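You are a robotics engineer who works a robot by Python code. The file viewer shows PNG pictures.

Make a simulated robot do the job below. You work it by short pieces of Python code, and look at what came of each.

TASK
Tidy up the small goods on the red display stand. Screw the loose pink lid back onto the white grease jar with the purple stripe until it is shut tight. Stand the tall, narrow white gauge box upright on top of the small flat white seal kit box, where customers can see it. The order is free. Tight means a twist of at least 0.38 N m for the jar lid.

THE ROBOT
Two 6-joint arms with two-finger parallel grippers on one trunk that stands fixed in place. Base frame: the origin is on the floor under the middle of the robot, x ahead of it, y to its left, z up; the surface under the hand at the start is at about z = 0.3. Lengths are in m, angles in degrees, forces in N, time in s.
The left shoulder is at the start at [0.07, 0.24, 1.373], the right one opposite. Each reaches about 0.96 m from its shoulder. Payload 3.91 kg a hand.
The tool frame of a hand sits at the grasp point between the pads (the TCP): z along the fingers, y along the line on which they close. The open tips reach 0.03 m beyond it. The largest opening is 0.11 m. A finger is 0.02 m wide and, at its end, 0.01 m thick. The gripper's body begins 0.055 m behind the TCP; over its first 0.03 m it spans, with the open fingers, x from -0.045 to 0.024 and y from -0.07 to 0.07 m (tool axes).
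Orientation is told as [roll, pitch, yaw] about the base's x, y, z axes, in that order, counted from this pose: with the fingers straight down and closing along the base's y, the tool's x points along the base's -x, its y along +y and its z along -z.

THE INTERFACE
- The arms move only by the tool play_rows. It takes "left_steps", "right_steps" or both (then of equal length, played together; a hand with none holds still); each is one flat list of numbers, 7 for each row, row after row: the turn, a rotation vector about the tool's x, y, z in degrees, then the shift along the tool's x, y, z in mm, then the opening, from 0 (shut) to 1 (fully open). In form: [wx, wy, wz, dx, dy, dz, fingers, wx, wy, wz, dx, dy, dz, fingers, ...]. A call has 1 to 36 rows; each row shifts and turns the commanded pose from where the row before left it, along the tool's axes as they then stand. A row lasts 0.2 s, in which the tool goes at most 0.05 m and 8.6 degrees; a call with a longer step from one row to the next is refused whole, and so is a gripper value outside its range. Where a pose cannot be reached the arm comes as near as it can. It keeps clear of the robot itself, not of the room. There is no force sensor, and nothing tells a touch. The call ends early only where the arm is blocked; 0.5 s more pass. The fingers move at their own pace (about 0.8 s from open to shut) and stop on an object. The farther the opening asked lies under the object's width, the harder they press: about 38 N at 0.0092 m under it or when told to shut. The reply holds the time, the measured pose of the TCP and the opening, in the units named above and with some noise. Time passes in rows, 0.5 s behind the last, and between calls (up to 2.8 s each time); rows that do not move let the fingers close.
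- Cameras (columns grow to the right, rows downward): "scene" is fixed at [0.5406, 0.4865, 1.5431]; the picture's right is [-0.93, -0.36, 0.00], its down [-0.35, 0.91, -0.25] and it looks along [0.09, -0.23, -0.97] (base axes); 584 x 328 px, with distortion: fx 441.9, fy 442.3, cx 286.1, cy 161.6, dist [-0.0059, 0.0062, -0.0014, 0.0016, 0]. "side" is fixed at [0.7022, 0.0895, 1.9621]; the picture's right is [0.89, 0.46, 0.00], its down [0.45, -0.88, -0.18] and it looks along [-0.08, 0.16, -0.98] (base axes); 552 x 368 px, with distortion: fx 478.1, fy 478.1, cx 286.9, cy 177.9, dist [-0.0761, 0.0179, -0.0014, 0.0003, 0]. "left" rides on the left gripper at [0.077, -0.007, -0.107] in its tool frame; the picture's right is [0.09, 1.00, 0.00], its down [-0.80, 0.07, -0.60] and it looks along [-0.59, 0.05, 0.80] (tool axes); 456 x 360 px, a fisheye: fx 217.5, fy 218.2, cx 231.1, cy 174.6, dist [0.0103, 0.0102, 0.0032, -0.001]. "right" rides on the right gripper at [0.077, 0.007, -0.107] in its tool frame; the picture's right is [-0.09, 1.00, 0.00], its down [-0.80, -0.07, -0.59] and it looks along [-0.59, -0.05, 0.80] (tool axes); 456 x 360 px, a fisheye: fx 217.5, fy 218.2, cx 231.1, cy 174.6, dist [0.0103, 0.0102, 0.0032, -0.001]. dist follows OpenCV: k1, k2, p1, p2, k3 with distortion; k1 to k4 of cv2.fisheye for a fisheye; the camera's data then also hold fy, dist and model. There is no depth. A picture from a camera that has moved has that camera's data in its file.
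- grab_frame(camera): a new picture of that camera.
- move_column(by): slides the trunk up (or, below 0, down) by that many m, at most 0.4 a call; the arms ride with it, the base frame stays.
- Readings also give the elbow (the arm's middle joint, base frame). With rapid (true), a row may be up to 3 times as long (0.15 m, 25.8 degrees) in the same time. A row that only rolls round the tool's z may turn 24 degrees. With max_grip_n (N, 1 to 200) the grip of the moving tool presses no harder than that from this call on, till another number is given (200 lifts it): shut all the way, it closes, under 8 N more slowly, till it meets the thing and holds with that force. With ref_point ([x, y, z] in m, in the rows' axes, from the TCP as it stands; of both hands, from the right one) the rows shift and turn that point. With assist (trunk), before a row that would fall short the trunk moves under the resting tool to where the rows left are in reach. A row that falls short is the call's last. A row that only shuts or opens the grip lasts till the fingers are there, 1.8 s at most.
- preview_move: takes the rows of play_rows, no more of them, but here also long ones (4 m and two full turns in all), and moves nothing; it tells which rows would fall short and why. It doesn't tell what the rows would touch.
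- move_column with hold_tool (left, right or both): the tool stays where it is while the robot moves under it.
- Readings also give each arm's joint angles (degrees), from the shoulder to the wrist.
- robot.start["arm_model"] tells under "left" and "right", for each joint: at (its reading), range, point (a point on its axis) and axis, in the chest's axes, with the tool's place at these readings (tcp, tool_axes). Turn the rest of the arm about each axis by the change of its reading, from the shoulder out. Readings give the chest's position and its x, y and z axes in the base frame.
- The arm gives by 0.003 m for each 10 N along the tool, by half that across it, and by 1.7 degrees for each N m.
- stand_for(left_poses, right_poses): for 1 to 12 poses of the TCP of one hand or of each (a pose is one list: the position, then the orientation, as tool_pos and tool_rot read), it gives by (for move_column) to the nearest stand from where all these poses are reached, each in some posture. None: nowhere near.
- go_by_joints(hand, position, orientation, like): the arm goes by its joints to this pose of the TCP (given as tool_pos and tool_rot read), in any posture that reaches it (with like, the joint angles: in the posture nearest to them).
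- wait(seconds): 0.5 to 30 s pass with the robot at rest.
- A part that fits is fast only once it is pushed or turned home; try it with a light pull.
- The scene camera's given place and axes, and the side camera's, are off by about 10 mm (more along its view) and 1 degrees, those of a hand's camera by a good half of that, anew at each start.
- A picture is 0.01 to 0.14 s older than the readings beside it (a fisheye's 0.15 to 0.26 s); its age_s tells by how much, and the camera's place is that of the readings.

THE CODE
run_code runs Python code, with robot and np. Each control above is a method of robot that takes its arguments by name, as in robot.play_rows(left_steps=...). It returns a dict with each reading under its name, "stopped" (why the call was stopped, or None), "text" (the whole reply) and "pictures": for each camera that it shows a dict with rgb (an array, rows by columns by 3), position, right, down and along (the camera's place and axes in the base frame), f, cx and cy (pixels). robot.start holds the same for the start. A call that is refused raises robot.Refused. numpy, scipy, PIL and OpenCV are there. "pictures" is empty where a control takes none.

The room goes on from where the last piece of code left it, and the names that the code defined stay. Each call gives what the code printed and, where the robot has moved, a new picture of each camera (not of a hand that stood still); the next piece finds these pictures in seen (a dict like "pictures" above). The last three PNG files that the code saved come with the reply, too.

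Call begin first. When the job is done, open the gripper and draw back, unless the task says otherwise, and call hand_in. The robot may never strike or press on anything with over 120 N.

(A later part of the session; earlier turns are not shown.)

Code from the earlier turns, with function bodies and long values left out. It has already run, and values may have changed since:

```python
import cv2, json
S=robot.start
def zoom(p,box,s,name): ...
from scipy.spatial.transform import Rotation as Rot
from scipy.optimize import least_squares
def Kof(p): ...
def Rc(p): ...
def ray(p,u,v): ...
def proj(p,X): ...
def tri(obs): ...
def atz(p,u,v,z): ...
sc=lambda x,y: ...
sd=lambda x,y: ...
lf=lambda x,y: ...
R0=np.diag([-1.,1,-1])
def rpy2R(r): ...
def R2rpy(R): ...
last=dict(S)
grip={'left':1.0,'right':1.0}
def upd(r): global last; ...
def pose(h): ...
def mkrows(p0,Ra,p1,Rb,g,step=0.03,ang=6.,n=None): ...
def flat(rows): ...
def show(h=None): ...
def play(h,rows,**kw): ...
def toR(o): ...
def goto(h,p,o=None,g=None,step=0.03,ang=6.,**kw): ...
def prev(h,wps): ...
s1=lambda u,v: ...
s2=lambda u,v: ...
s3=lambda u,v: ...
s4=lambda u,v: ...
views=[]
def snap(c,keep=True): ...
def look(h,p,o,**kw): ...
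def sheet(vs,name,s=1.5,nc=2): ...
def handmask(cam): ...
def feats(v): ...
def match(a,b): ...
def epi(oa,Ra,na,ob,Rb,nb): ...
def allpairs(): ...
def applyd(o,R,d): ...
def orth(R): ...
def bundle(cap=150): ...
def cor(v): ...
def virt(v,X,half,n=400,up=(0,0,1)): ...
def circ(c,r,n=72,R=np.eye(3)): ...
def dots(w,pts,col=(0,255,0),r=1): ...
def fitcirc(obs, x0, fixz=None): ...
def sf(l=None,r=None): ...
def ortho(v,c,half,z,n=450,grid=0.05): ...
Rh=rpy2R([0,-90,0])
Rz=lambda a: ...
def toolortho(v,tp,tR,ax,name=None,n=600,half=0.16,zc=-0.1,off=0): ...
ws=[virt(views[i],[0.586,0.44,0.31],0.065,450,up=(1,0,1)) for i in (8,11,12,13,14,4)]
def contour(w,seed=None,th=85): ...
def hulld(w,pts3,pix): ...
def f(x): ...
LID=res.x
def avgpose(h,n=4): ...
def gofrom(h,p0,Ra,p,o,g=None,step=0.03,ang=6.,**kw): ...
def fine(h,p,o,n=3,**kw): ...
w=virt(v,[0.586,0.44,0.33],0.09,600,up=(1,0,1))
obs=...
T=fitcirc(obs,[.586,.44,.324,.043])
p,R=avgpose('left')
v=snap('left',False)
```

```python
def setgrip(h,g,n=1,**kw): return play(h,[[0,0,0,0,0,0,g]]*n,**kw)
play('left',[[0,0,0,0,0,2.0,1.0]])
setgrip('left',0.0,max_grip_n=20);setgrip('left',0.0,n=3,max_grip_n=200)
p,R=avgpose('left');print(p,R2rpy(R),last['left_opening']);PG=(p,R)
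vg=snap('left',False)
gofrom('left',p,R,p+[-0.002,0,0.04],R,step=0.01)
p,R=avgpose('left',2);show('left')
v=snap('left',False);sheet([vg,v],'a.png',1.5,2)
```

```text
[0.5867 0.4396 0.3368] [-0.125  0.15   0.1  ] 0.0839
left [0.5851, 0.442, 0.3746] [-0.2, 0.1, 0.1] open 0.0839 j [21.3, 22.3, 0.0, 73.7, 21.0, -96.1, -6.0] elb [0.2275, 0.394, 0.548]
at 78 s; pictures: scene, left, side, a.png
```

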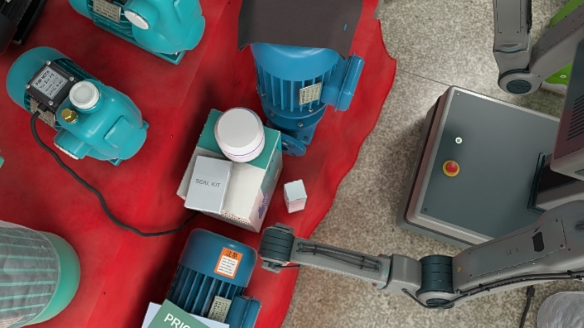

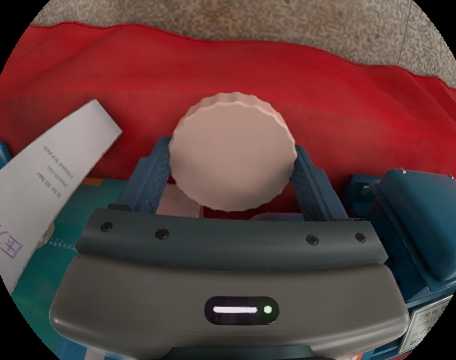

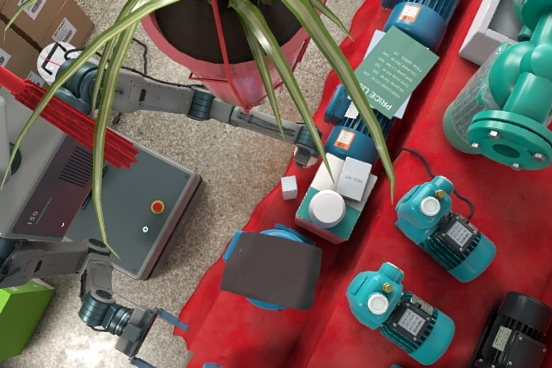

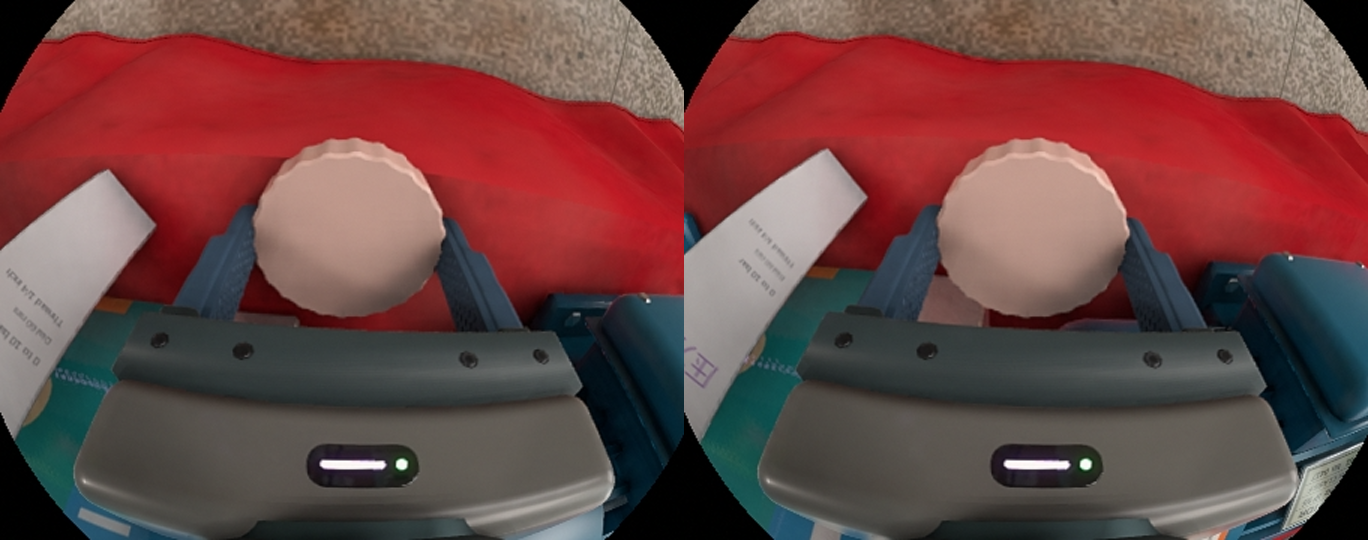

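```python
goto('left',[0.565,0.44,0.49],[0,0,0],step=0.02)
r=upd(robot.move_column(by=0.26));print(r['stopped']);show();print(last['chest position'])
v=snap('left',False)
def incam(v):
    q=cor(v);o=np.array([0.0785,-0.0077,-0.1064]);Rn=orth(np.array([[0.0885,0.9961,0],[-0.8007,0.0712,-0.5949],[-0.5925,0.0527,0.8038]]).T)
    return o,Rn
# mean nominal camera pose in tool frame
lv=[x for x in views if x['cam']=='left']
oN=np.mean([x['tR'].T@(x['position']-x['tp']) for x in lv],0);RN=Rot.from_matrix([x['tR'].T@orth(Rc(x)) for x in lv]).mean().as_matrix()
print(oN,np.std([x['tR'].T@(x['position']-x['tp']) for x in lv],0),RN.T)
def atpose(v,p,R):
    q=dict(v);q.pop('fit',None);q['position']=p+R@oN;q['right'],q['down'],q['along']=(R@RN).T;return q
vt=atpose(v,np.zeros(3),R0)
w=virt(vt,[0,0,-0.02],0.06,700,up=(1,0,1));c=dict(w);c['rgb']=w['rgb'].copy()
dots(c,circ([0,0,-0.0138],.0434,36));dots(c,circ([0,0,-0.036],.0434,36),(0,0,255));sheet([c],'a.png',1,1)
```

```text
None
left [0.5625, 0.4378, 0.7483] [-0.2, 0.1, 0.1] open 0.0839 j [21.5, 27.8, 0.0, 90.7, 28.1, -112.2, 0.6] elb [0.2214, 0.4308, 0.8197]
right [0.5276, -0.2194, 1.0577] [-150.3, -89.6, 150.2] open 0.1099 j [8.3, -8.6, 0.0, 143.7, -1.4, -61.6, -8.0] elb [0.1485, -0.179, 0.7531]
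[0.0015, 0.0015, 1.1512]
[ 0.0785 -0.0075 -0.1064] [0.0007 0.0009 0.0005] [[ 0.0883  0.9961 -0.    ]
 [-0.8006  0.071  -0.5949]
 [-0.5926  0.0526  0.8038]]
at 83 s; pictures: scene, right, left, side, a.png
```

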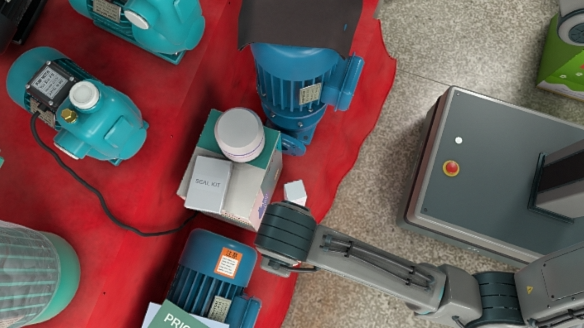

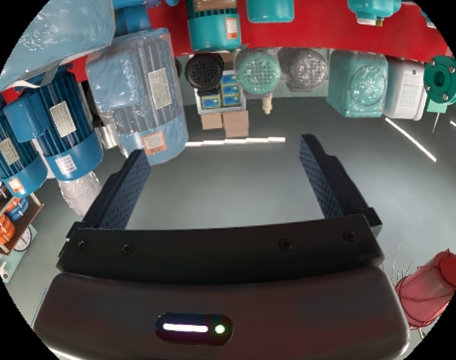

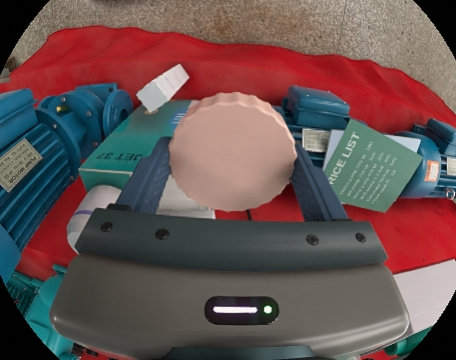

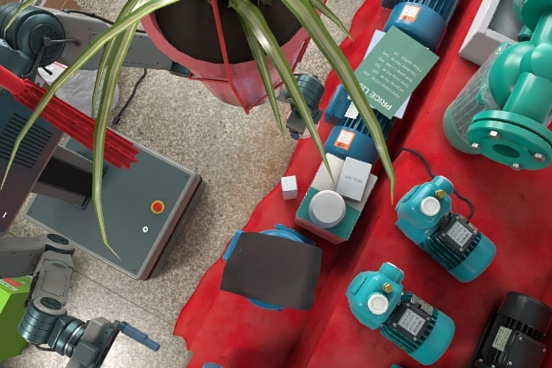

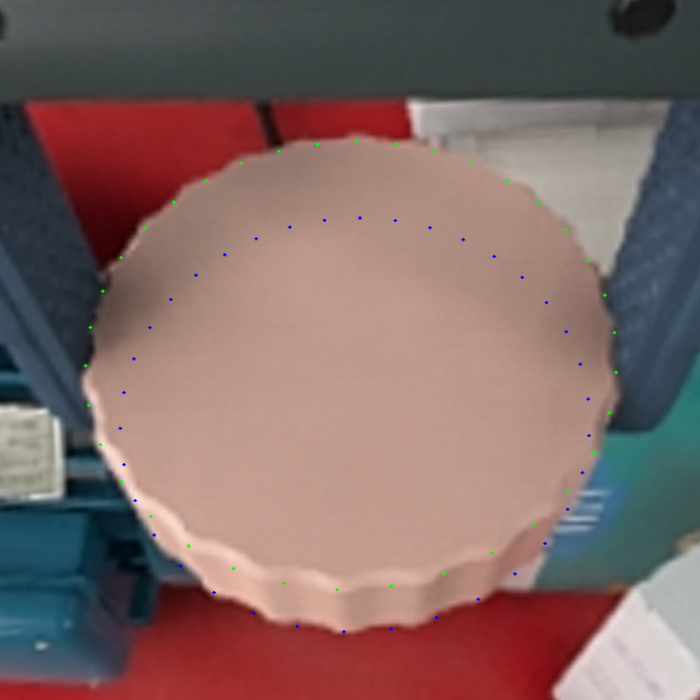

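```python
JAR=np.array([0.7248,0.2612,0.7173])
W=[([0.58,0.40,0.81],[0,0,0]),([0.68,0.27,0.81],[0,0,0]),([JAR[0],JAR[1],0.795],[0,0,0])]
prev('left',W)
goto('left',*W[0],step=0.02);v1=look('left',*W[1],step=0.02);views.pop()
fine('left',*W[2],step=0.01)
p,R=avgpose('left');print(p,R2rpy(R));show('left')
v=snap('left',False)
def jarover(v,c=None,n=500,half=0.085):
    c=JAR if c is None else c
    w=virt(v,c-[0,0,0.01],half,n)
    dots(w,circ(c,.040,36));dots(w,circ(c-[0,0,.0258],.0485,36),(255,0,0));return w
sheet([jarover(v1),jarover(atpose(v,p,R))],'a.png',1,2)
print(robot.preview_move(left_steps=flat([[0,0,-20,0,0,0,0]]*8+[[0,0,20,0,0,0,0]]*16))['text'])
```

```text
left hand would fall short: row 1, 2, 3 (row 1: joint 5 at its end (1 is at the shoulder); short by 0.048 m and 0.0 degrees; another posture of the arm reaches the last pose; with assist the robot looks for a place from which the rows are in reach)
left [0.5749, 0.4156, 0.7733] [0.0, -0.8, -0.1] open 0.0839 j [24.2, 25.1, 0.0, 92.7, 25.5, -115.7, 1.2] elb [0.2399, 0.4136, 0.8178]
[0.5959 0.3967 0.7744] [ 0.  -1.3 -0.1]
left [0.5959, 0.3967, 0.7744] [0.0, -1.3, -0.1] open 0.0839 j [26.9, 21.3, 0.0, 90.1, 21.2, -115.6, -0.1] elb [0.2604, 0.3905, 0.8197]
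every row is in reach
at 91 s; pictures: scene, left, side, a.png
```

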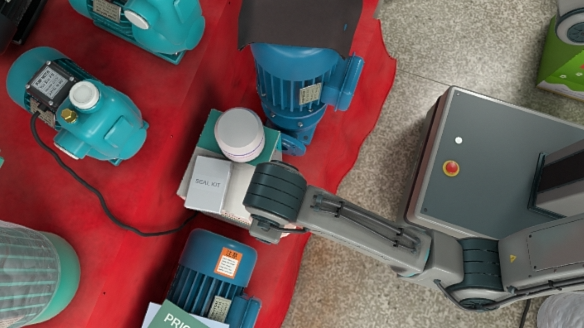

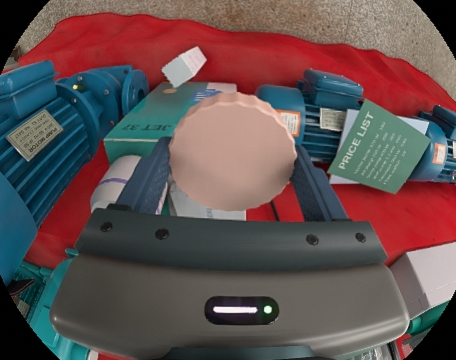

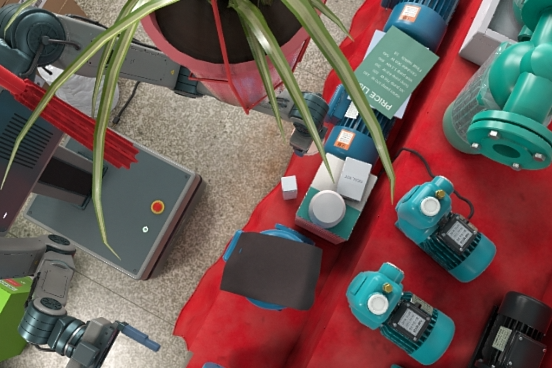

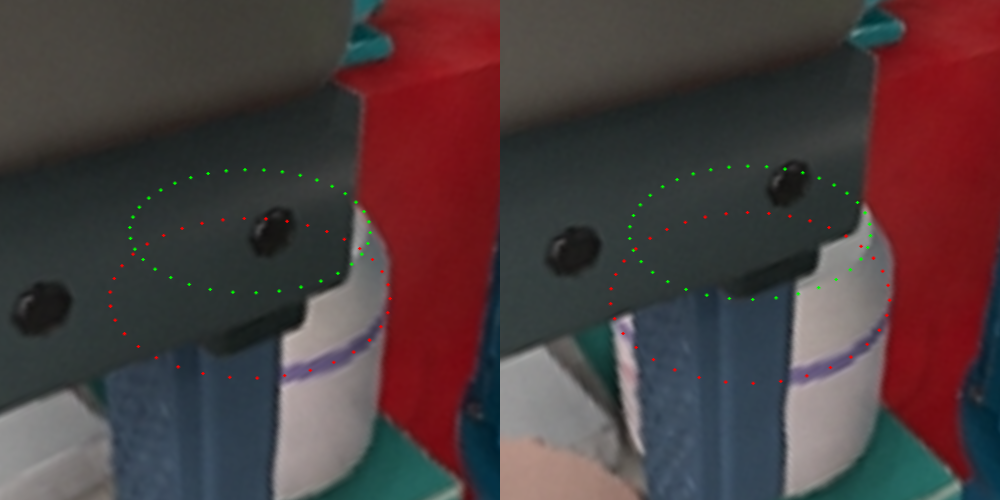

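```python
def play(h,rows,check=True,**kw):
    for i in range(0,len(rows),36):
        if check and any(any(r[:6]) for r in rows[i:i+36]):
            t=robot.preview_move(**{h+'_steps':flat(rows[i:i+36])})['text']
            if 'every row is in reach' not in t: raise RuntimeError(t)
        r=upd(robot.play_rows(**{h+'_steps':flat(rows[i:i+36])},**kw))
        grip[h]=rows[-1][6]
        if r['stopped']: raise RuntimeError('STOPPED '+str(r['stopped'])+r['text'])
    return r
r=upd(robot.move_column(by=0.06));print(r['stopped']);show('left')
v1=look('left',[0.68,0.27,0.81],[0,0,0],step=0.02);views.pop()
fine('left',*W[2],step=0.01)
p,R=avgpose('left');print(p,R2rpy(R));show('left')
v=snap('left',False)
sheet([jarover(v1),jarover(atpose(v,p,R))],'a.png',1,2)
print(robot.preview_move(left_steps=flat([[0,0,-20,0,0,0,0]]*8+[[0,0,20,0,0,0,0]]*16))['text'])
```

```text
None
left [0.5975, 0.3972, 0.8321] [0.0, -1.2, -0.1] open 0.0839 j [26.8, 21.3, 0.0, 89.9, 21.2, -115.3, -0.2] elb [0.2599, 0.3906, 0.8803]
left [0.6787, 0.2688, 0.8121] [-0.2, -0.2, -0.1] open 0.0839 j [36.8, 3.2, 0.0, 73.8, 3.0, -110.3, -0.9] elb [0.3308, 0.2655, 0.8944]
[0.7248 0.2626 0.7938] [ 0.2  0.1 -0.1]
left [0.7247, 0.2626, 0.7937] [0.2, 0.1, -0.1] open 0.0839 j [43.4, 2.0, 0.0, 59.1, 1.2, -102.6, -1.1] elb [0.3662, 0.2544, 0.9294]
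every row is in reach
at 100 s; pictures: scene, right, left, side, a.png
```

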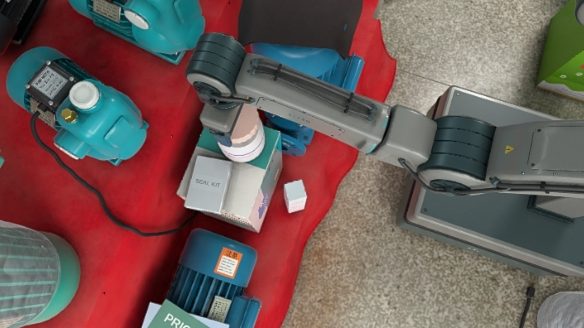

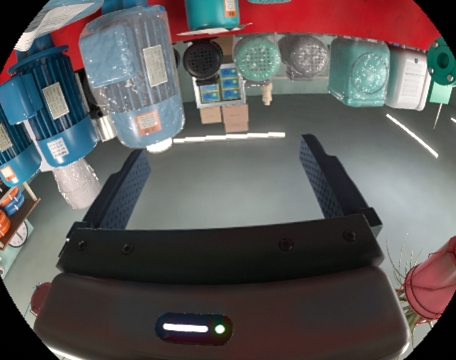

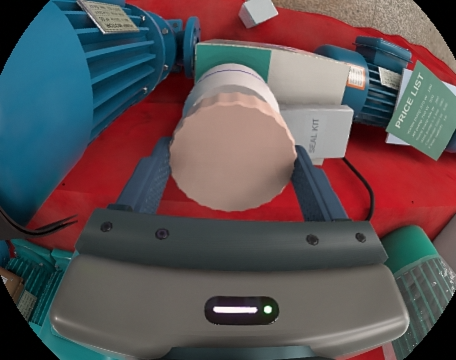

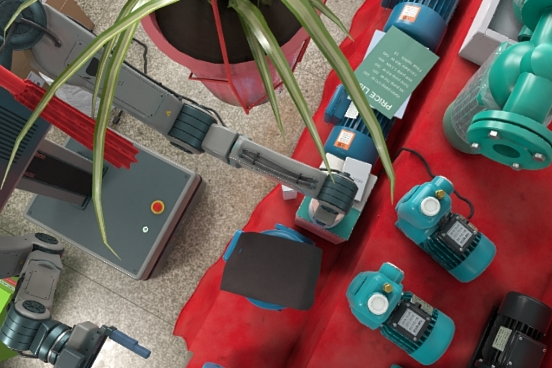

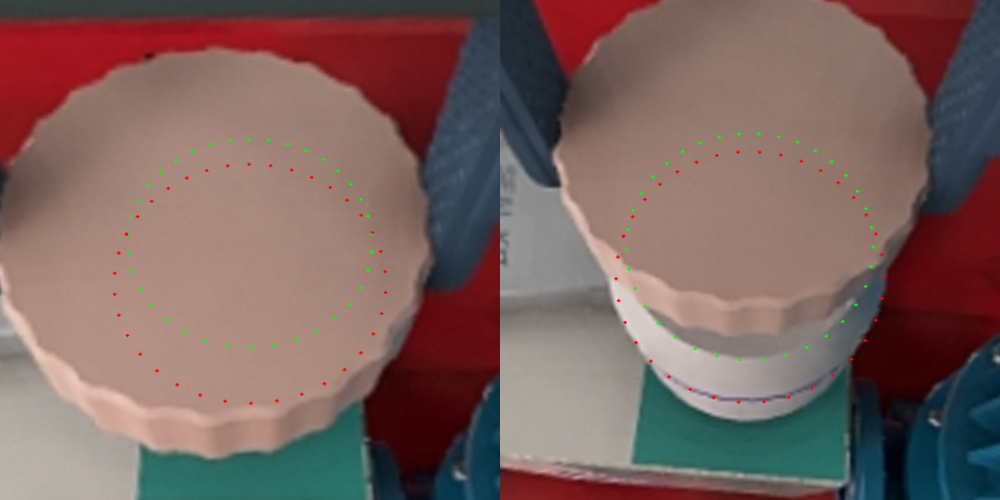

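```python
def roll(h,deg,per=15.,dz=0.,**kw):
    n=int(np.ceil(abs(deg)/per));return play(h,[[0,0,deg/n,0,0,dz/n,grip[h]]]*n,**kw)
def yawof(R): return R2rpy(R)[2]
cy=yawof(R);log=[];ov=[]
for d in (-50,-50,-55,20,20,20,-20,-20,-20):
    roll('left',d);cy-=d
    p,R=avgpose('left',3);print('cmd %.2f'%cy,p,R2rpy(R),last['left_joint angles'][6])
    if len(ov)<3: v=snap('left',False);ov.append(atpose(v,p,R))
sheet([jarover(v) for v in ov],'a.png',1,3)
```

```text
cmd 49.90 [0.7244 0.262  0.796 ] [ 0.3333  0.     49.9333] 48.8
cmd 99.90 [0.7239 0.2629 0.7951] [ 0.3667  0.     99.8   ] 98.7
cmd 154.90 [0.7247 0.2624 0.7934] [  0.2  -0.2 155. ] 153.9
cmd 134.90 [0.7248 0.2622 0.7933] [  0.3  -0.3 135.1] 134.0
cmd 114.90 [0.7266 0.2623 0.7954] [  0.3667  -0.3    115.2   ] 114.1
cmd 94.90 [0.7266 0.2621 0.7952] [ 0.3999 -0.2667 95.3333] 94.3
cmd 114.90 [0.7267 0.2619 0.7951] [  0.   -0.3 114.6] 113.6
cmd 134.90 [0.7265 0.2626 0.7946] [  0.4     -0.4    134.9333] 134.0
cmd 154.90 [0.7263 0.263  0.795 ] [  0.2  -0.3 154.9] 153.8
at 123 s; pictures: scene, left, side, a.png
```

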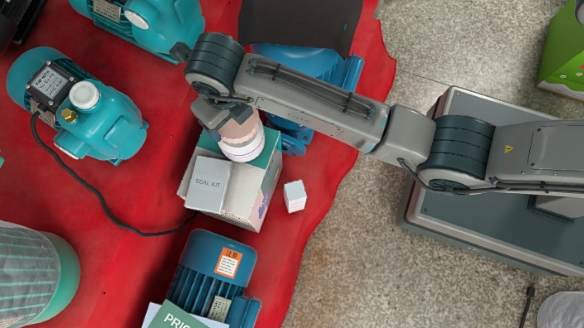

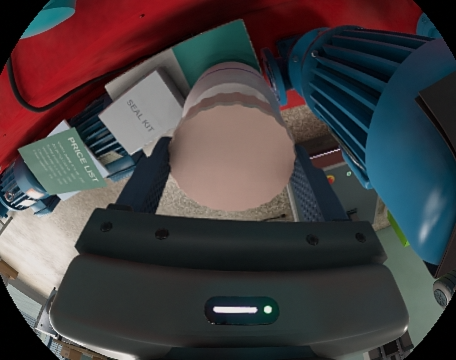

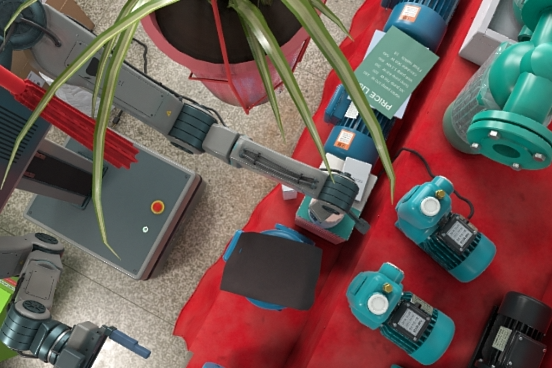

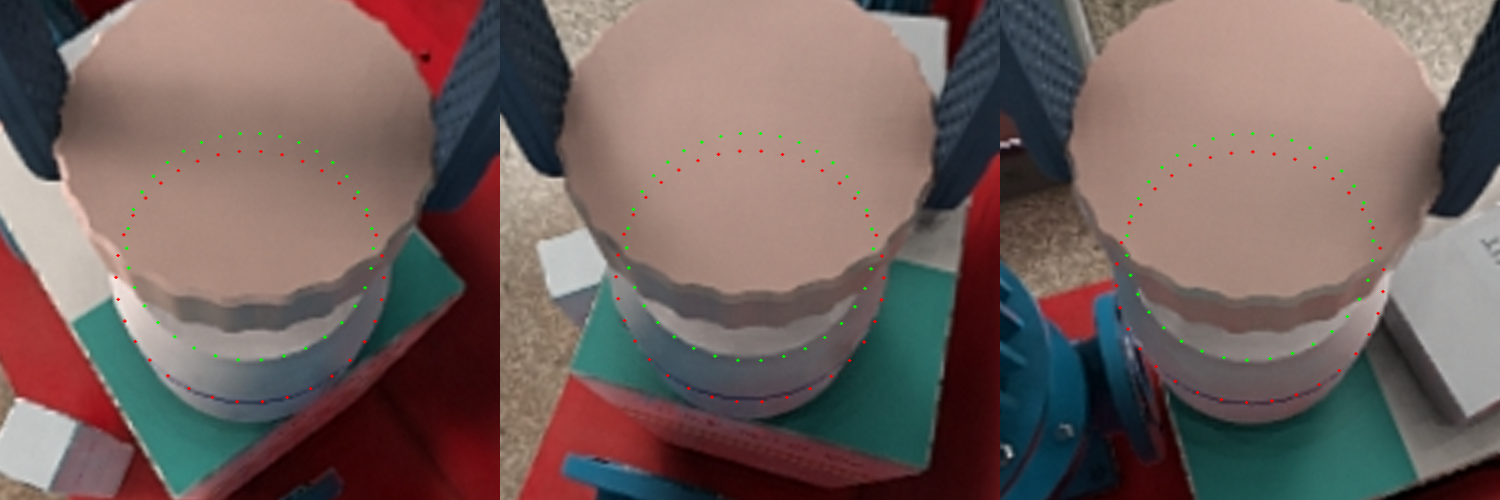

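```python
JAR=np.array([0.7247,0.2615,0.7173])
gofrom('left',p,R,[JAR[0],JAR[1],0.765],[0,0,155],step=0.008)
p,R=avgpose('left');print(p,R2rpy(R))
gofrom('left',p,R,[JAR[0],JAR[1],0.759],[0,0,155],step=0.004)
p,R=avgpose('left');print(p,R2rpy(R))
cz=p[2];cy=yawof(R)
for i in range(5):
    play('left',[[0,0,0,0,0,2,0]]);cz-=0.002
    p,R=avgpose('left',3);print('cmd z %.4f'%cz,p,R2rpy(R),'lag %.1f'%((p[2]-cz)*1000),last['left_opening'])
    if p[2]-cz>0.003: break
v=snap('left',False);s=snap('scene',False)
sheet([jarover(atpose(v,p,R)),virt(s,JAR,0.085,500)],'a.png',1,2)
```

```text
[0.7239 0.261  0.7647] [ -0.1  -0.1 154.9]
[0.7252 0.2615 0.7604] [  0.175   0.3   155.4  ]
cmd z 0.7584 [0.724  0.2617 0.7573] [  0.0333   0.2    155.4   ] lag -1.1 0.0839
cmd z 0.7564 [0.7239 0.2615 0.7572] [ -0.1   0.2 155.4] lag 0.8 0.0839
cmd z 0.7544 [0.724  0.2615 0.7572] [ -0.    0.2 155.4] lag 2.8 0.0839
cmd z 0.7524 [0.7241 0.2614 0.7572] [ -0.1   0.2 155.4] lag 4.8 0.0839
at 137 s; pictures: scene, right, left, side, a.png
```

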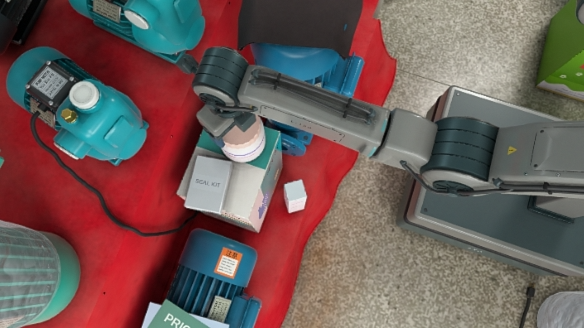

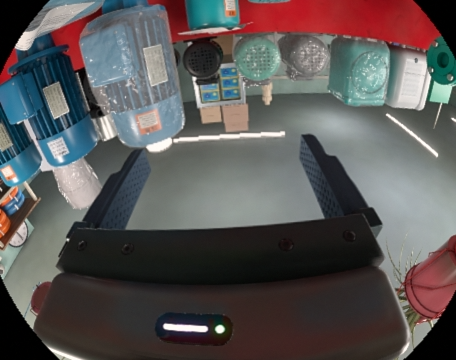

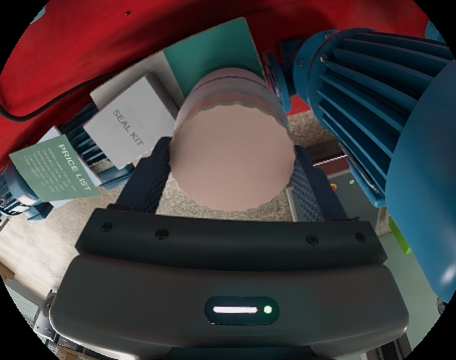

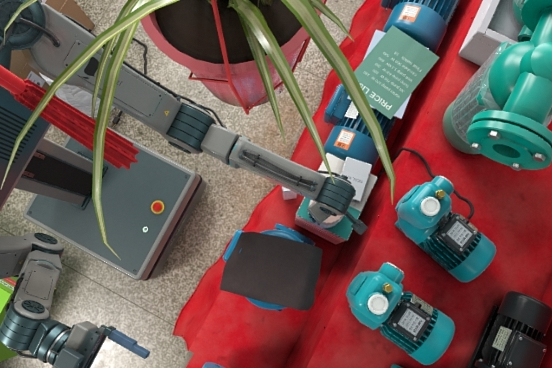

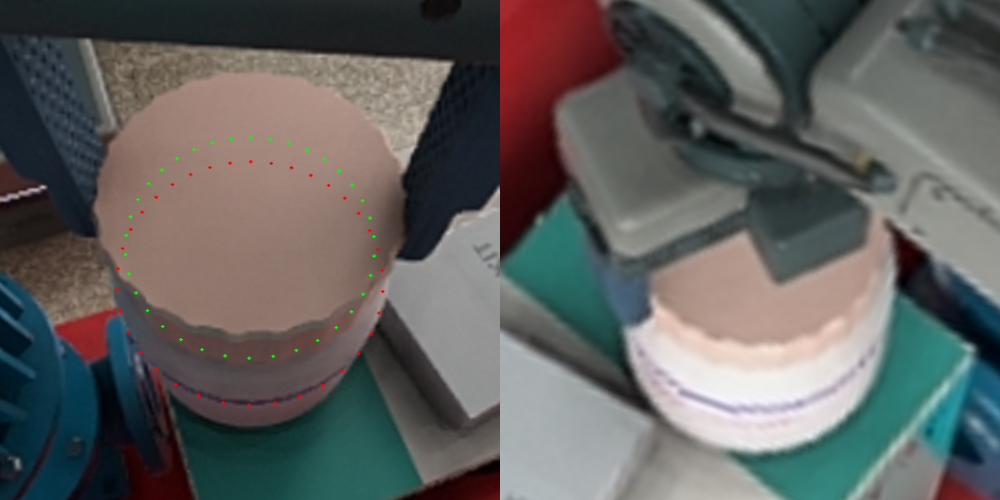

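```python
def wrap(a): return (a+180)%360-180
def unwrap_jar(v,c=None,a0=90,a1=230,n=700):
    c=JAR if c is None else c
    q=cor(v);A,Z=np.meshgrid(np.radians(np.linspace(a0,a1,n)),np.linspace(0.70,0.635,110))
    X=np.c_[c[0]+.0485*np.cos(A.ravel()),c[1]+.0485*np.sin(A.ravel()),Z.ravel()]
    uv=proj(q,X).astype(np.float32).reshape(110,n,2);im=np.ascontiguousarray(cv2.remap(v['rgb'],uv[...,0],uv[...,1],cv2.INTER_CUBIC))
    for a in range(int(np.ceil(a0/10)*10),a1,10):
        u=int((a-a0)/(a1-a0)*(n-1));im[:12,u]=(0,0,255);cv2.putText(im,str(a),(u+2,10),0,0.35,(0,0,255))
    return dict(rgb=im)
U=[unwrap_jar(views[10]),unwrap_jar(views[6]),unwrap_jar(s)]
def turn(d,dz=0.,per=8.,n=3):
    global cy,cz,p,R
    roll('left',d,per,dz);cy-=d;cz-=dz/1000
    p,R=avgpose('left',n);e=R2rpy(R)
    print('cmd yaw %.1f lag %.2f | z %.4f press %.1f mm | xy'%(cy,wrap(e[2]-cy),p[2],(p[2]-cz)*1000),p[:2],e[:2].round(2),last['left_opening'])
    return wrap(e[2]-cy)
for i in range(4):
    lag=turn(24);U.append(unwrap_jar(snap('scene',False)))
    if lag>1.2:break
sheet(U,'a.png',1,1)
```

```text
cmd yaw 131.4 lag 0.00 | z 0.7569 press 4.5 mm | xy [0.7244 0.2612] [-0.1  0.1] 0.0839
cmd yaw 107.4 lag 0.10 | z 0.7571 press 4.7 mm | xy [0.7248 0.261 ] [-0.1  0.1] 0.0839
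cmd yaw 83.4 lag -0.20 | z 0.7568 press 4.4 mm | xy [0.7247 0.2611] [-0.1  0.2] 0.0839
cmd yaw 59.4 lag 0.00 | z 0.7561 press 3.7 mm | xy [0.7247 0.2613] [-0.2  0.1] 0.0839
at 147 s; pictures: scene, right, left, side, a.png
```

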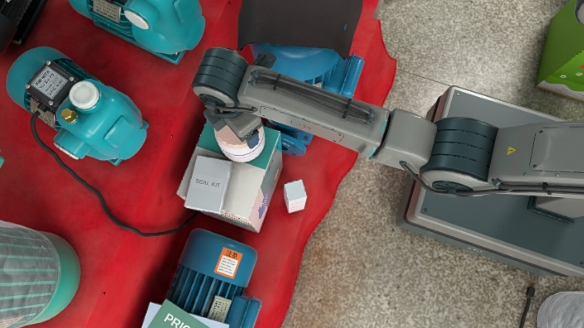

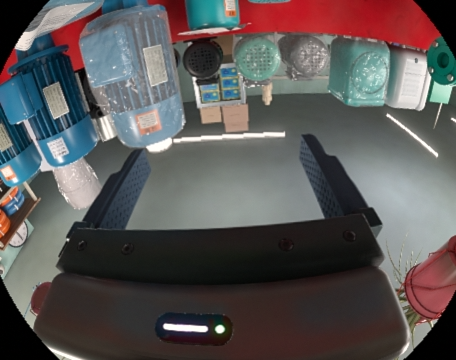

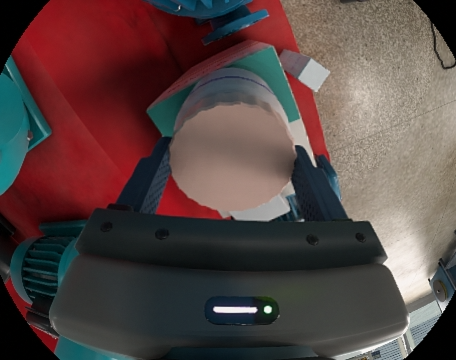

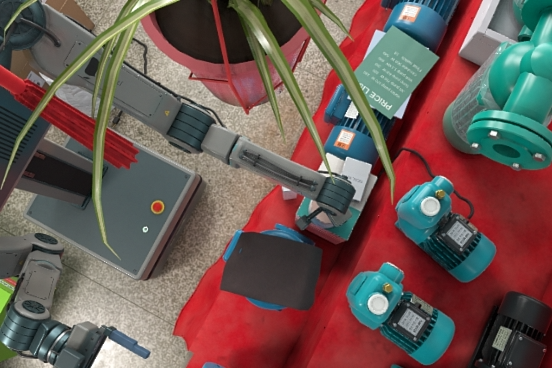

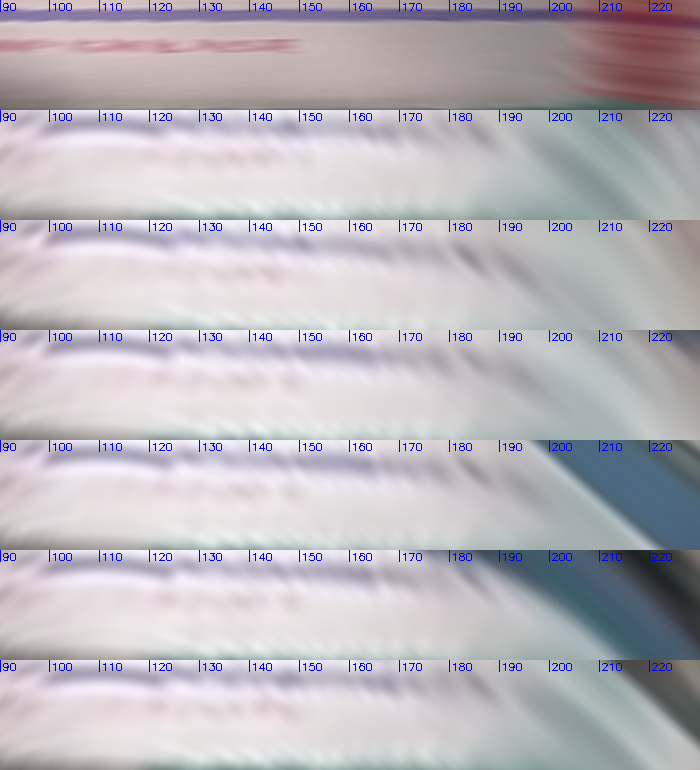

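```python
U=[unwrap_jar(views[10],a0=50,a1=200)]
for i in range(6):
    lag=turn(20,0.4);v=atpose(snap('left',False),p,R);U.append(unwrap_jar(v,a0=50,a1=200))
    if lag>0.7:break
sheet(U,'a.png',1,1)
```

```text
cmd yaw 39.4 lag 0.20 | z 0.7559 press 3.9 mm | xy [0.7247 0.2614] [-0.   0.1] 0.0839
cmd yaw 19.4 lag 0.20 | z 0.7557 press 4.1 mm | xy [0.7246 0.2615] [-0.07  0.03] 0.0839
cmd yaw -0.6 lag -0.17 | z 0.7553 press 4.1 mm | xy [0.7252 0.2617] [-0.1   0.07] 0.0839
cmd yaw -20.6 lag -0.23 | z 0.7550 press 4.2 mm | xy [0.7254 0.2618] [ 0.1 -0.1] 0.0839
cmd yaw -40.6 lag 0.00 | z 0.7548 press 4.4 mm | xy [0.7256 0.2619] [0.1 0. ] 0.0839
cmd yaw -60.6 lag 0.03 | z 0.7548 press 4.8 mm | xy [0.7256 0.2616] [0.   0.07] 0.0839
at 162 s; pictures: scene, left, side, a.png
```

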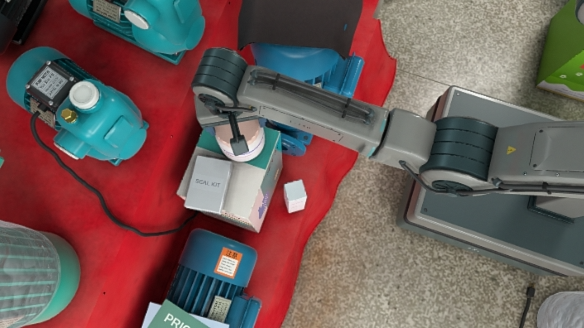

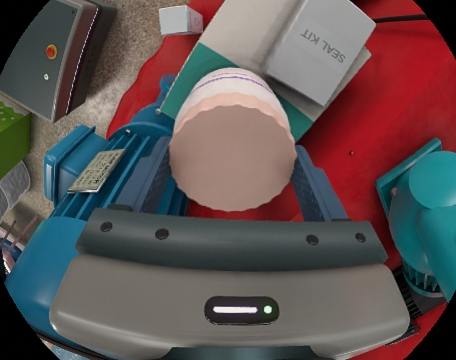

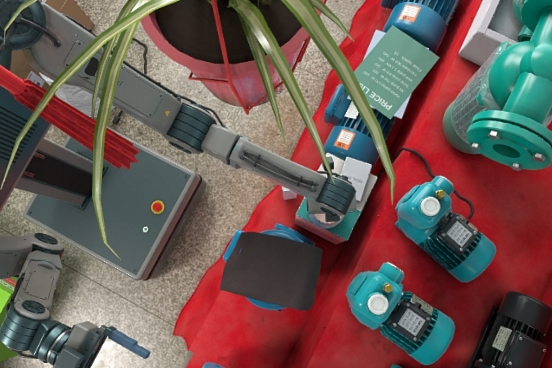

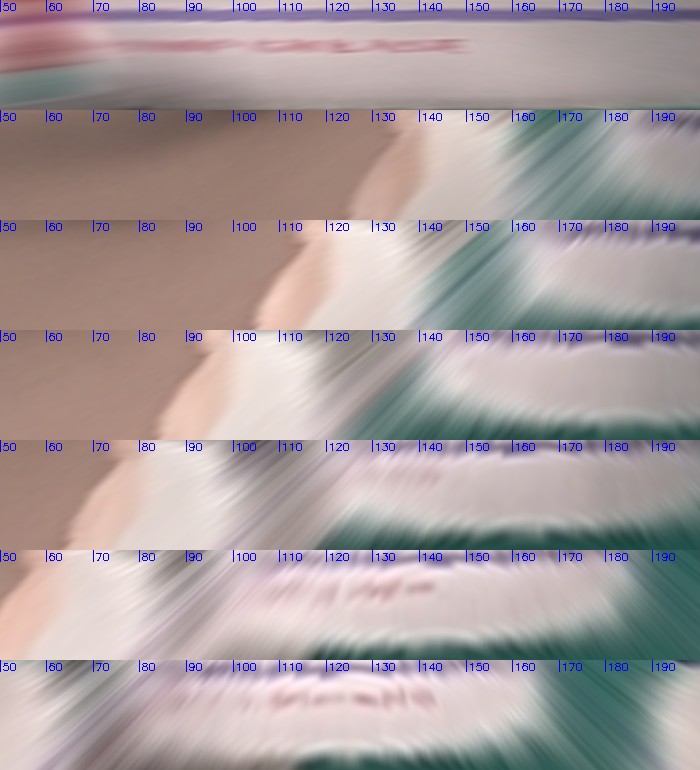

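```python
U=[unwrap_jar(views[10],a0=20,a1=170)]
turn(0.01,1.5)
for i in range(8):
    lag=turn(12,0.15,per=4);v=atpose(snap('left',False),p,R);U.append(unwrap_jar(v,a0=20,a1=170))
    if lag>0.45:break
sheet(U,'a.png',1,1)
```

```text
cmd yaw -60.6 lag 0.01 | z 0.7548 press 6.3 mm | xy [0.7257 0.2616] [0.  0.1] 0.0839
cmd yaw -72.6 lag -0.09 | z 0.7547 press 6.3 mm | xy [0.726  0.2614] [ 0.  -0.1] 0.0839
cmd yaw -84.6 lag -0.09 | z 0.7545 press 6.3 mm | xy [0.726  0.2614] [-0.07  0.  ] 0.0839
cmd yaw -96.6 lag 0.28 | z 0.7527 press 4.6 mm | xy [0.7256 0.2592] [-0.03 -0.07] 0.0839
cmd yaw -108.6 lag 0.31 | z 0.7527 press 4.8 mm | xy [0.7255 0.2594] [0. 0.] 0.0839
cmd yaw -120.6 lag 0.14 | z 0.7527 press 4.9 mm | xy [0.7255 0.2593] [0. 0.] 0.0839
cmd yaw -132.6 lag 0.21 | z 0.7537 press 6.1 mm | xy [0.7247 0.2611] [0.  0.1] 0.0839
cmd yaw -144.6 lag 0.11 | z 0.7537 press 6.2 mm | xy [0.7248 0.2615] [-0.2  0.1] 0.0839
cmd yaw -156.6 lag 0.04 | z 0.7552 press 7.9 mm | xy [0.7238 0.2597] [-0.03  0.07] 0.0839
at 184 s; pictures: scene, right, left, side, a.png
```

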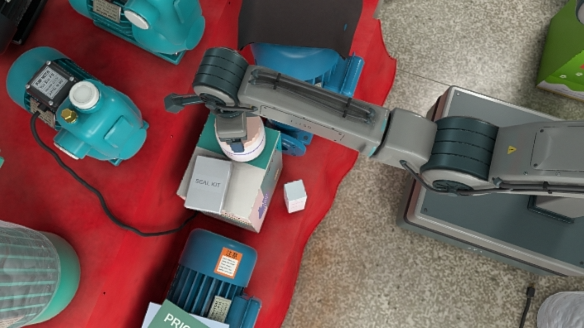

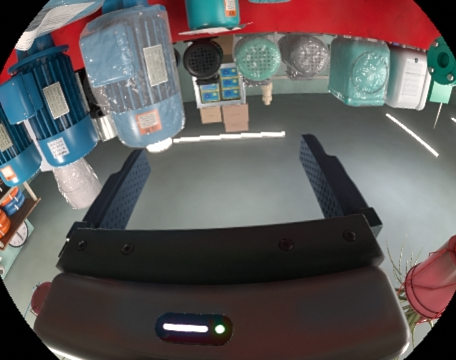

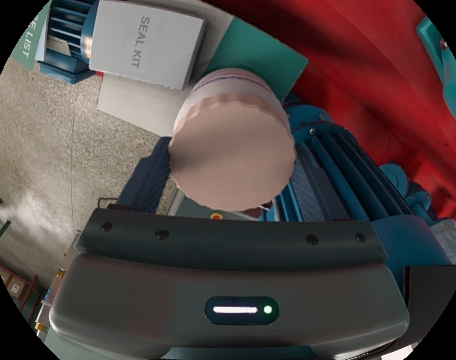

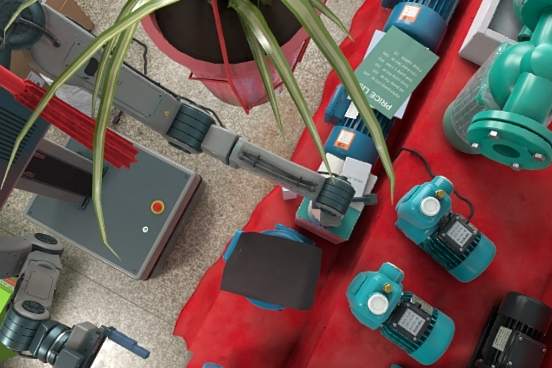

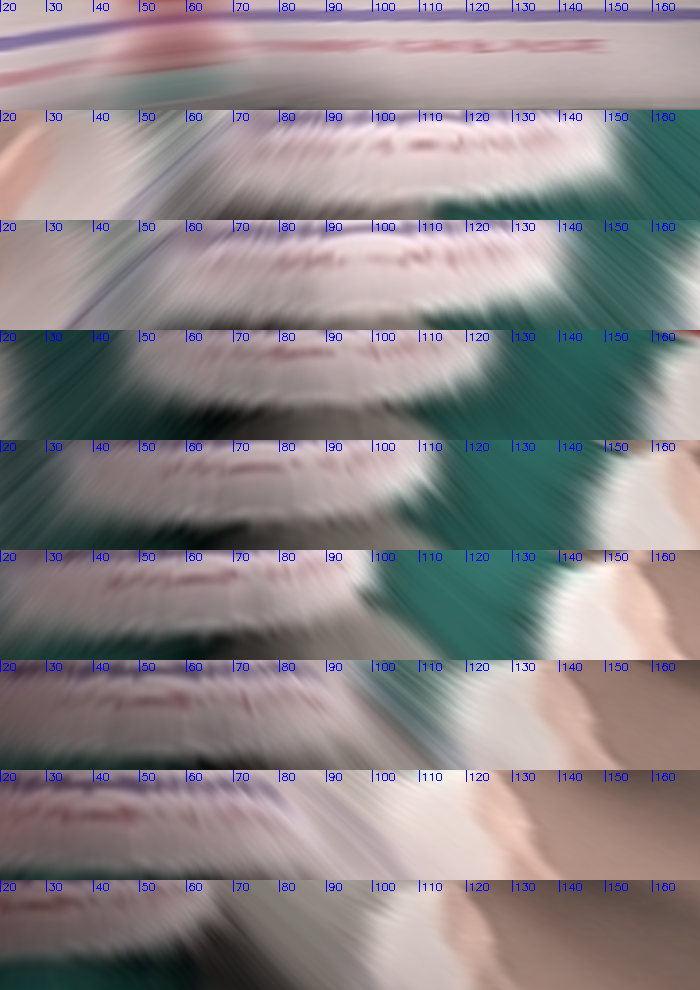

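```python
play('left',[[0,0,0,0,0,-2,0]]*3)
p,R=avgpose('left',3);print(p,R2rpy(R));PSET=(p,R)
va=atpose(snap('left',False),p,R)
play('left',[[0,0,0,0,0,-2,0]]*5)
p,R=avgpose('left',3);print(p,R2rpy(R),last['left_opening'])
vb=atpose(snap('left',False),p,R)
def crop(v,box,s): return dict(rgb=cv2.resize(v['rgb'][box[1]:box[3],box[0]:box[2]],None,fx=s,fy=s,interpolation=cv2.INTER_CUBIC))
sheet([crop(va,(140,40,320,220),4),crop(vb,(140,40,320,220),4)],'a.png',1,2)
```

```text
[0.7236 0.2598 0.7552] [   0.     0.2 -156.9]
[0.7262 0.2619 0.7626] [   0.     0.1 -156.9] 0.0839
at 189 s; pictures: scene, right, left, side, a.png
```

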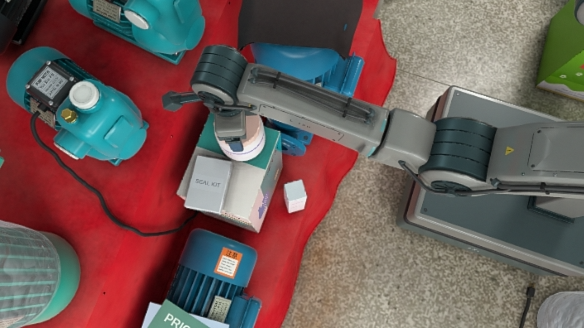

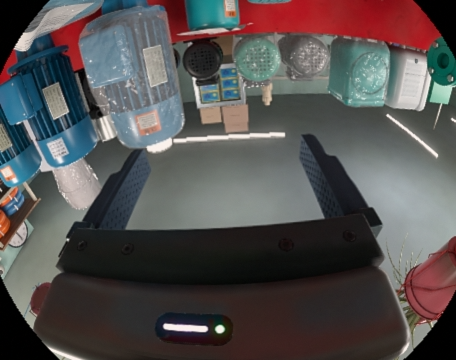

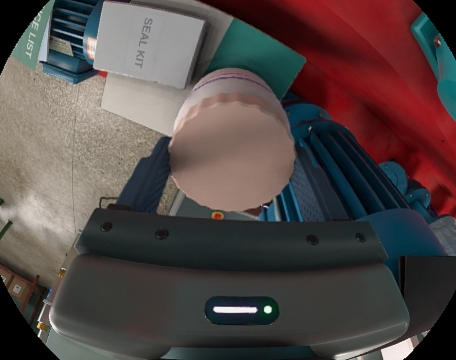

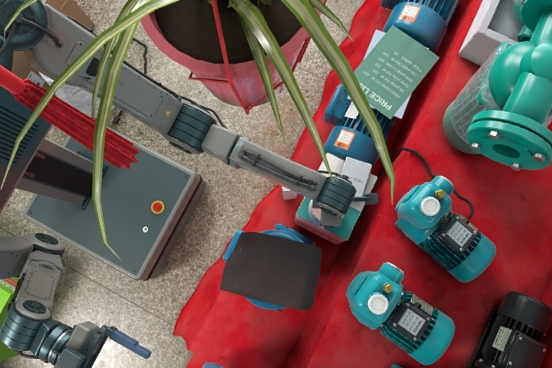

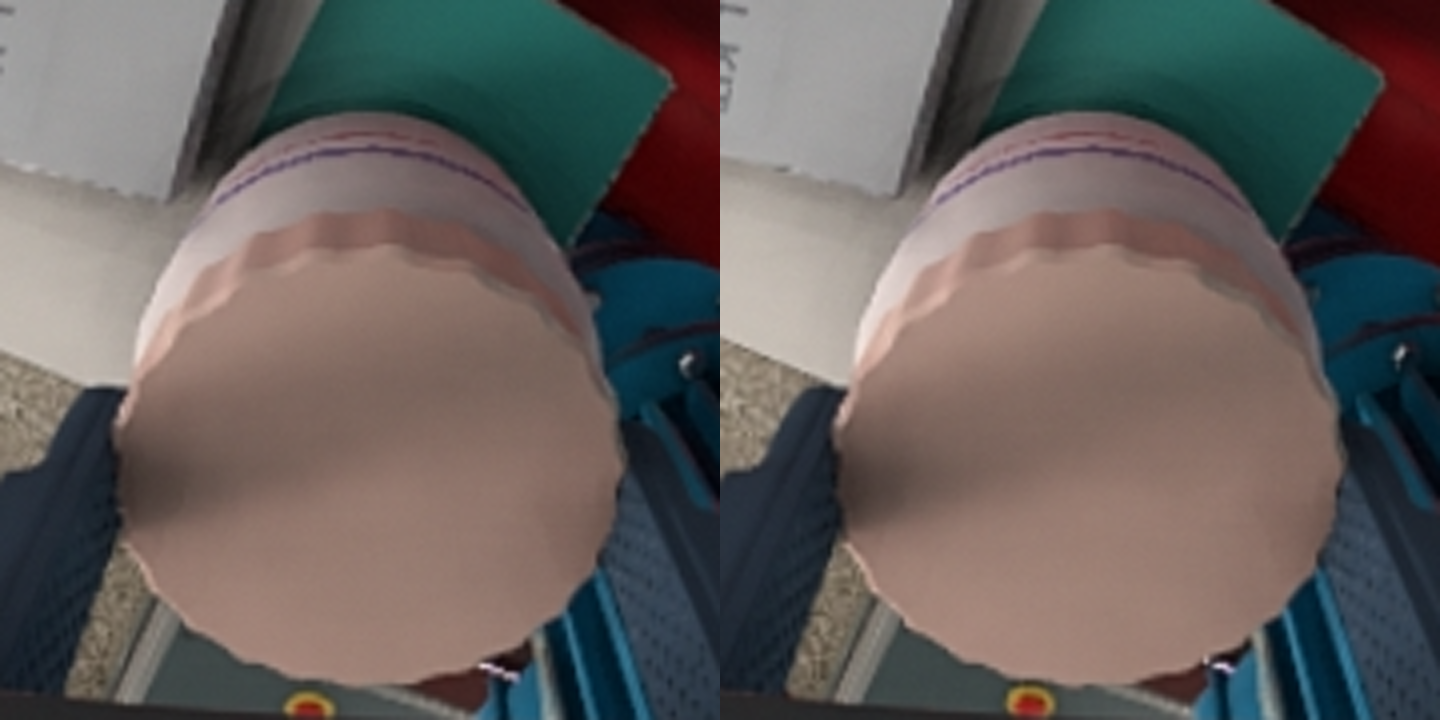

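```python
AM=S['arm_model']
def fk(h,q):
    m=AM[h];T=np.eye(4);pts=[]
    for i in range(7):
        pts.append((T@np.r_[m['point'][i],1])[:3])
        a=np.array(m['axis'][i])
        if not a.any(): continue
        Rr=Rot.from_rotvec(a/np.linalg.norm(a)*np.radians(q[i]-m['at'][i])).as_matrix();c=np.array(m['point'][i])
        M=np.eye(4);M[:3,:3]=Rr;M[:3,3]=c-Rr@c;T=T@M
    return (T@np.r_[m['tcp'],1])[:3],T[:3,:3]@np.array(m['tool_axes']).T,pts
def ik(h,p,R,chest,q0):
    idx=[0,1,3,4,5,6];rg=np.array(AM[h]['range'])[idx]
    def f(x):
        q=np.zeros(7);q[idx]=x;a,b,_=fk(h,q);return np.r_[(a+[0.002,0.001,chest]-p)*1000,Rot.from_matrix(orth(b).T@R).as_rotvec(degrees=True)*3]
    r=least_squares(f,np.clip(np.array(q0,float)[idx],rg[:,0]+.1,rg[:,1]-.1),bounds=(rg[:,0],rg[:,1]));q=np.zeros(7);q[idx]=r.x
    return q.round(1),round(float(np.linalg.norm(r.fun)),1),(fk(h,q)[2][3]+[0,0,chest]).round(3)
print(fk('left',last['left_joint angles'])[0]+last['chest position'],last['left_tool_pos'],last['chest position'])
ch=1.21
for x,y,z in((0.42,0.15,0.74),(0.42,0.18,0.72),(0.45,0.15,0.76),(0.40,0.13,0.70)):
    print((x,y,z),'L',ik('left',np.array([x,y,z]),rpy2R([0,0,-40]),ch,[10,0,0,90,0,-100,0]))
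    for yaw in(60,75,90):
        print('    R',yaw,ik('right',np.array([x,y,z-0.088]),rpy2R([0,-90,yaw]),ch,[10,-15,0,60,60,-60,0]))
```

```text
[0.7243 0.2603 0.7678] [0.7262, 0.2619, 0.7626] [0.0046, 0.0003, 1.212]
(0.42, 0.15, 0.74) L (array([  -1.7,  -18.2,    0. ,  113.3,  -19.4, -110.6,  -47.6]), 0.0, array([0.076, 0.11 , 0.821]))
    R 60 (array([  -9.2,  -23. ,    0. ,   68.4,   85.7,  -57.7, -125.6]), 7.2, array([ 0.027, -0.081,  0.835]))
    R 75 (array([  -4.2,  -21.1,    0. ,   66.1,   77.7,  -68.3, -118.4]), 0.0, array([ 0.06 , -0.094,  0.828]))
    R 90 (array([   3.1,  -19.1,    0. ,   59.3,   73.3,  -80.3, -116.1]), 0.0, array([ 0.109, -0.107,  0.825]))
(0.42, 0.18, 0.72) L (array([  -2.2,  -11.6,    0. ,  111.8,  -12.3, -109.4,  -44.5]), 0.0, array([0.073, 0.156, 0.809]))
    R 60 (array([  -4.6,  -23. ,    0. ,   57.5,   90.9,  -57.9, -133.6]), 16.0, array([ 0.057, -0.081,  0.833]))
    R 75 (array([  -1.3,  -22.4,    0. ,   57.7,   79.2,  -65.5, -124.1]), 0.0, array([ 0.079, -0.085,  0.831]))
    R 90 (array([   6.4,  -20.5,    0. ,   50.1,   73.9,  -77. , -121.6]), 0.0, array([ 0.13 , -0.098,  0.831]))
(0.45, 0.15, 0.76) L (array([   3.6,  -17.4,    0. ,  111. ,  -18.9, -113.8,  -46.7]), 0.0, array([0.113, 0.116, 0.822]))
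    R 60 (array([  -6.2,  -23. ,    0. ,   69.2,   83.8,  -57.4, -121.3]), 9.3, array([ 0.047, -0.081,  0.833]))
    R 75 (array([  -1.3,  -21.2,    0. ,   66.8,   76.5,  -68. , -114.6]), 0.0, array([ 0.079, -0.093,  0.828]))
    R 90 (array([   6.2,  -19.1,    0. ,   59.3,   73.3,  -80.3, -113. ]), 0.0, array([ 0.13 , -0.107,  0.828]))
(0.4, 0.13, 0.7) L (array([  -6.4,  -21.2,    0. ,  110.4,  -21.5, -102.7,  -47.4]), 0.0, array([0.045, 0.091, 0.829]))
    R 60 (array([  -9.9,  -20.5,    0. ,   63.7,   91.1,  -57.2, -131.8]), 0.0, array([ 0.022, -0.098,  0.829]))
    R 75 (array([  -4. ,  -17.9,    0. ,   59.9,   83. ,  -68.6, -125. ]), 0.0, array([ 0.061, -0.115,  0.82 ]))
    R 90 (array([   3.2,  -16.3,    0. ,   53. ,   76.8,  -80.3, -122.5]), 0.0, array([ 0.11 , -0.127,  0.819]))
at 189 s; pictures: none, as the robot has not moved
```

```python
goto('left',[0.7247,0.2612,0.795],[0,0,-156.9],step=0.008)
roll('left',-117,8)
goto('left',[0.66,0.26,0.79],[0,0,-40],step=0.015)
goto('left',[0.57,0.26,0.775],[0,0,-40],step=0.015)
goto('left',[0.48,0.22,0.73],[0,0,-40],step=0.015)
fine('left',[0.42,0.17,0.72],[0,0,-40],step=0.015)
p,R=avgpose('left');print(p,R2rpy(R));show()
Rr=lambda yaw:Rz(yaw)@Rh
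WR=[([0.47,-0.17,0.90],Rr(25)),([0.43,-0.08,0.70],Rr(65)),([0.42,0.03,0.632],Rr(90)),([0.42,0.162,0.632],Rr(90))]
prev('right',WR)
```

```text
Traceback (most recent call last):
  File "code32", line 7, in <module>
    fine('left',[0.42,0.17,0.72],[0,0,-40],step=0.015)
    ~~~~^^^^^^^^^^^^^^^^^^^^^^^^^^^^^^^^^^^^^^^^^^^^^^
  File "code18", line 11, in fine
    p0,Ra=avgpose(h,n);return gofrom(h,p0,Ra,p,o,**kw)
                              ~~~~~~^^^^^^^^^^^^^^^^^^
  File "code18", line 9, in gofrom
    return play(h,mkrows(p0,Ra,np.array(p,float),toR(o),grip[h] if g is None else g,step,ang),**kw)
  File "code24", line 6, in play
    if 'every row is in reach' not in t: raise RuntimeError(t)
                                         ^^^^^^^^^^^^^^^^^^^^^
RuntimeError: left hand would fall short: row 6 (row 6: the arm would meet the robot's body; short by 0.005 m and 0.0 degrees; the last pose is in reach with the trunk moved by 0.05 m; with assist the robot looks for a place from which the rows are in reach)
at 201 s; pictures: scene, right, left, side
```

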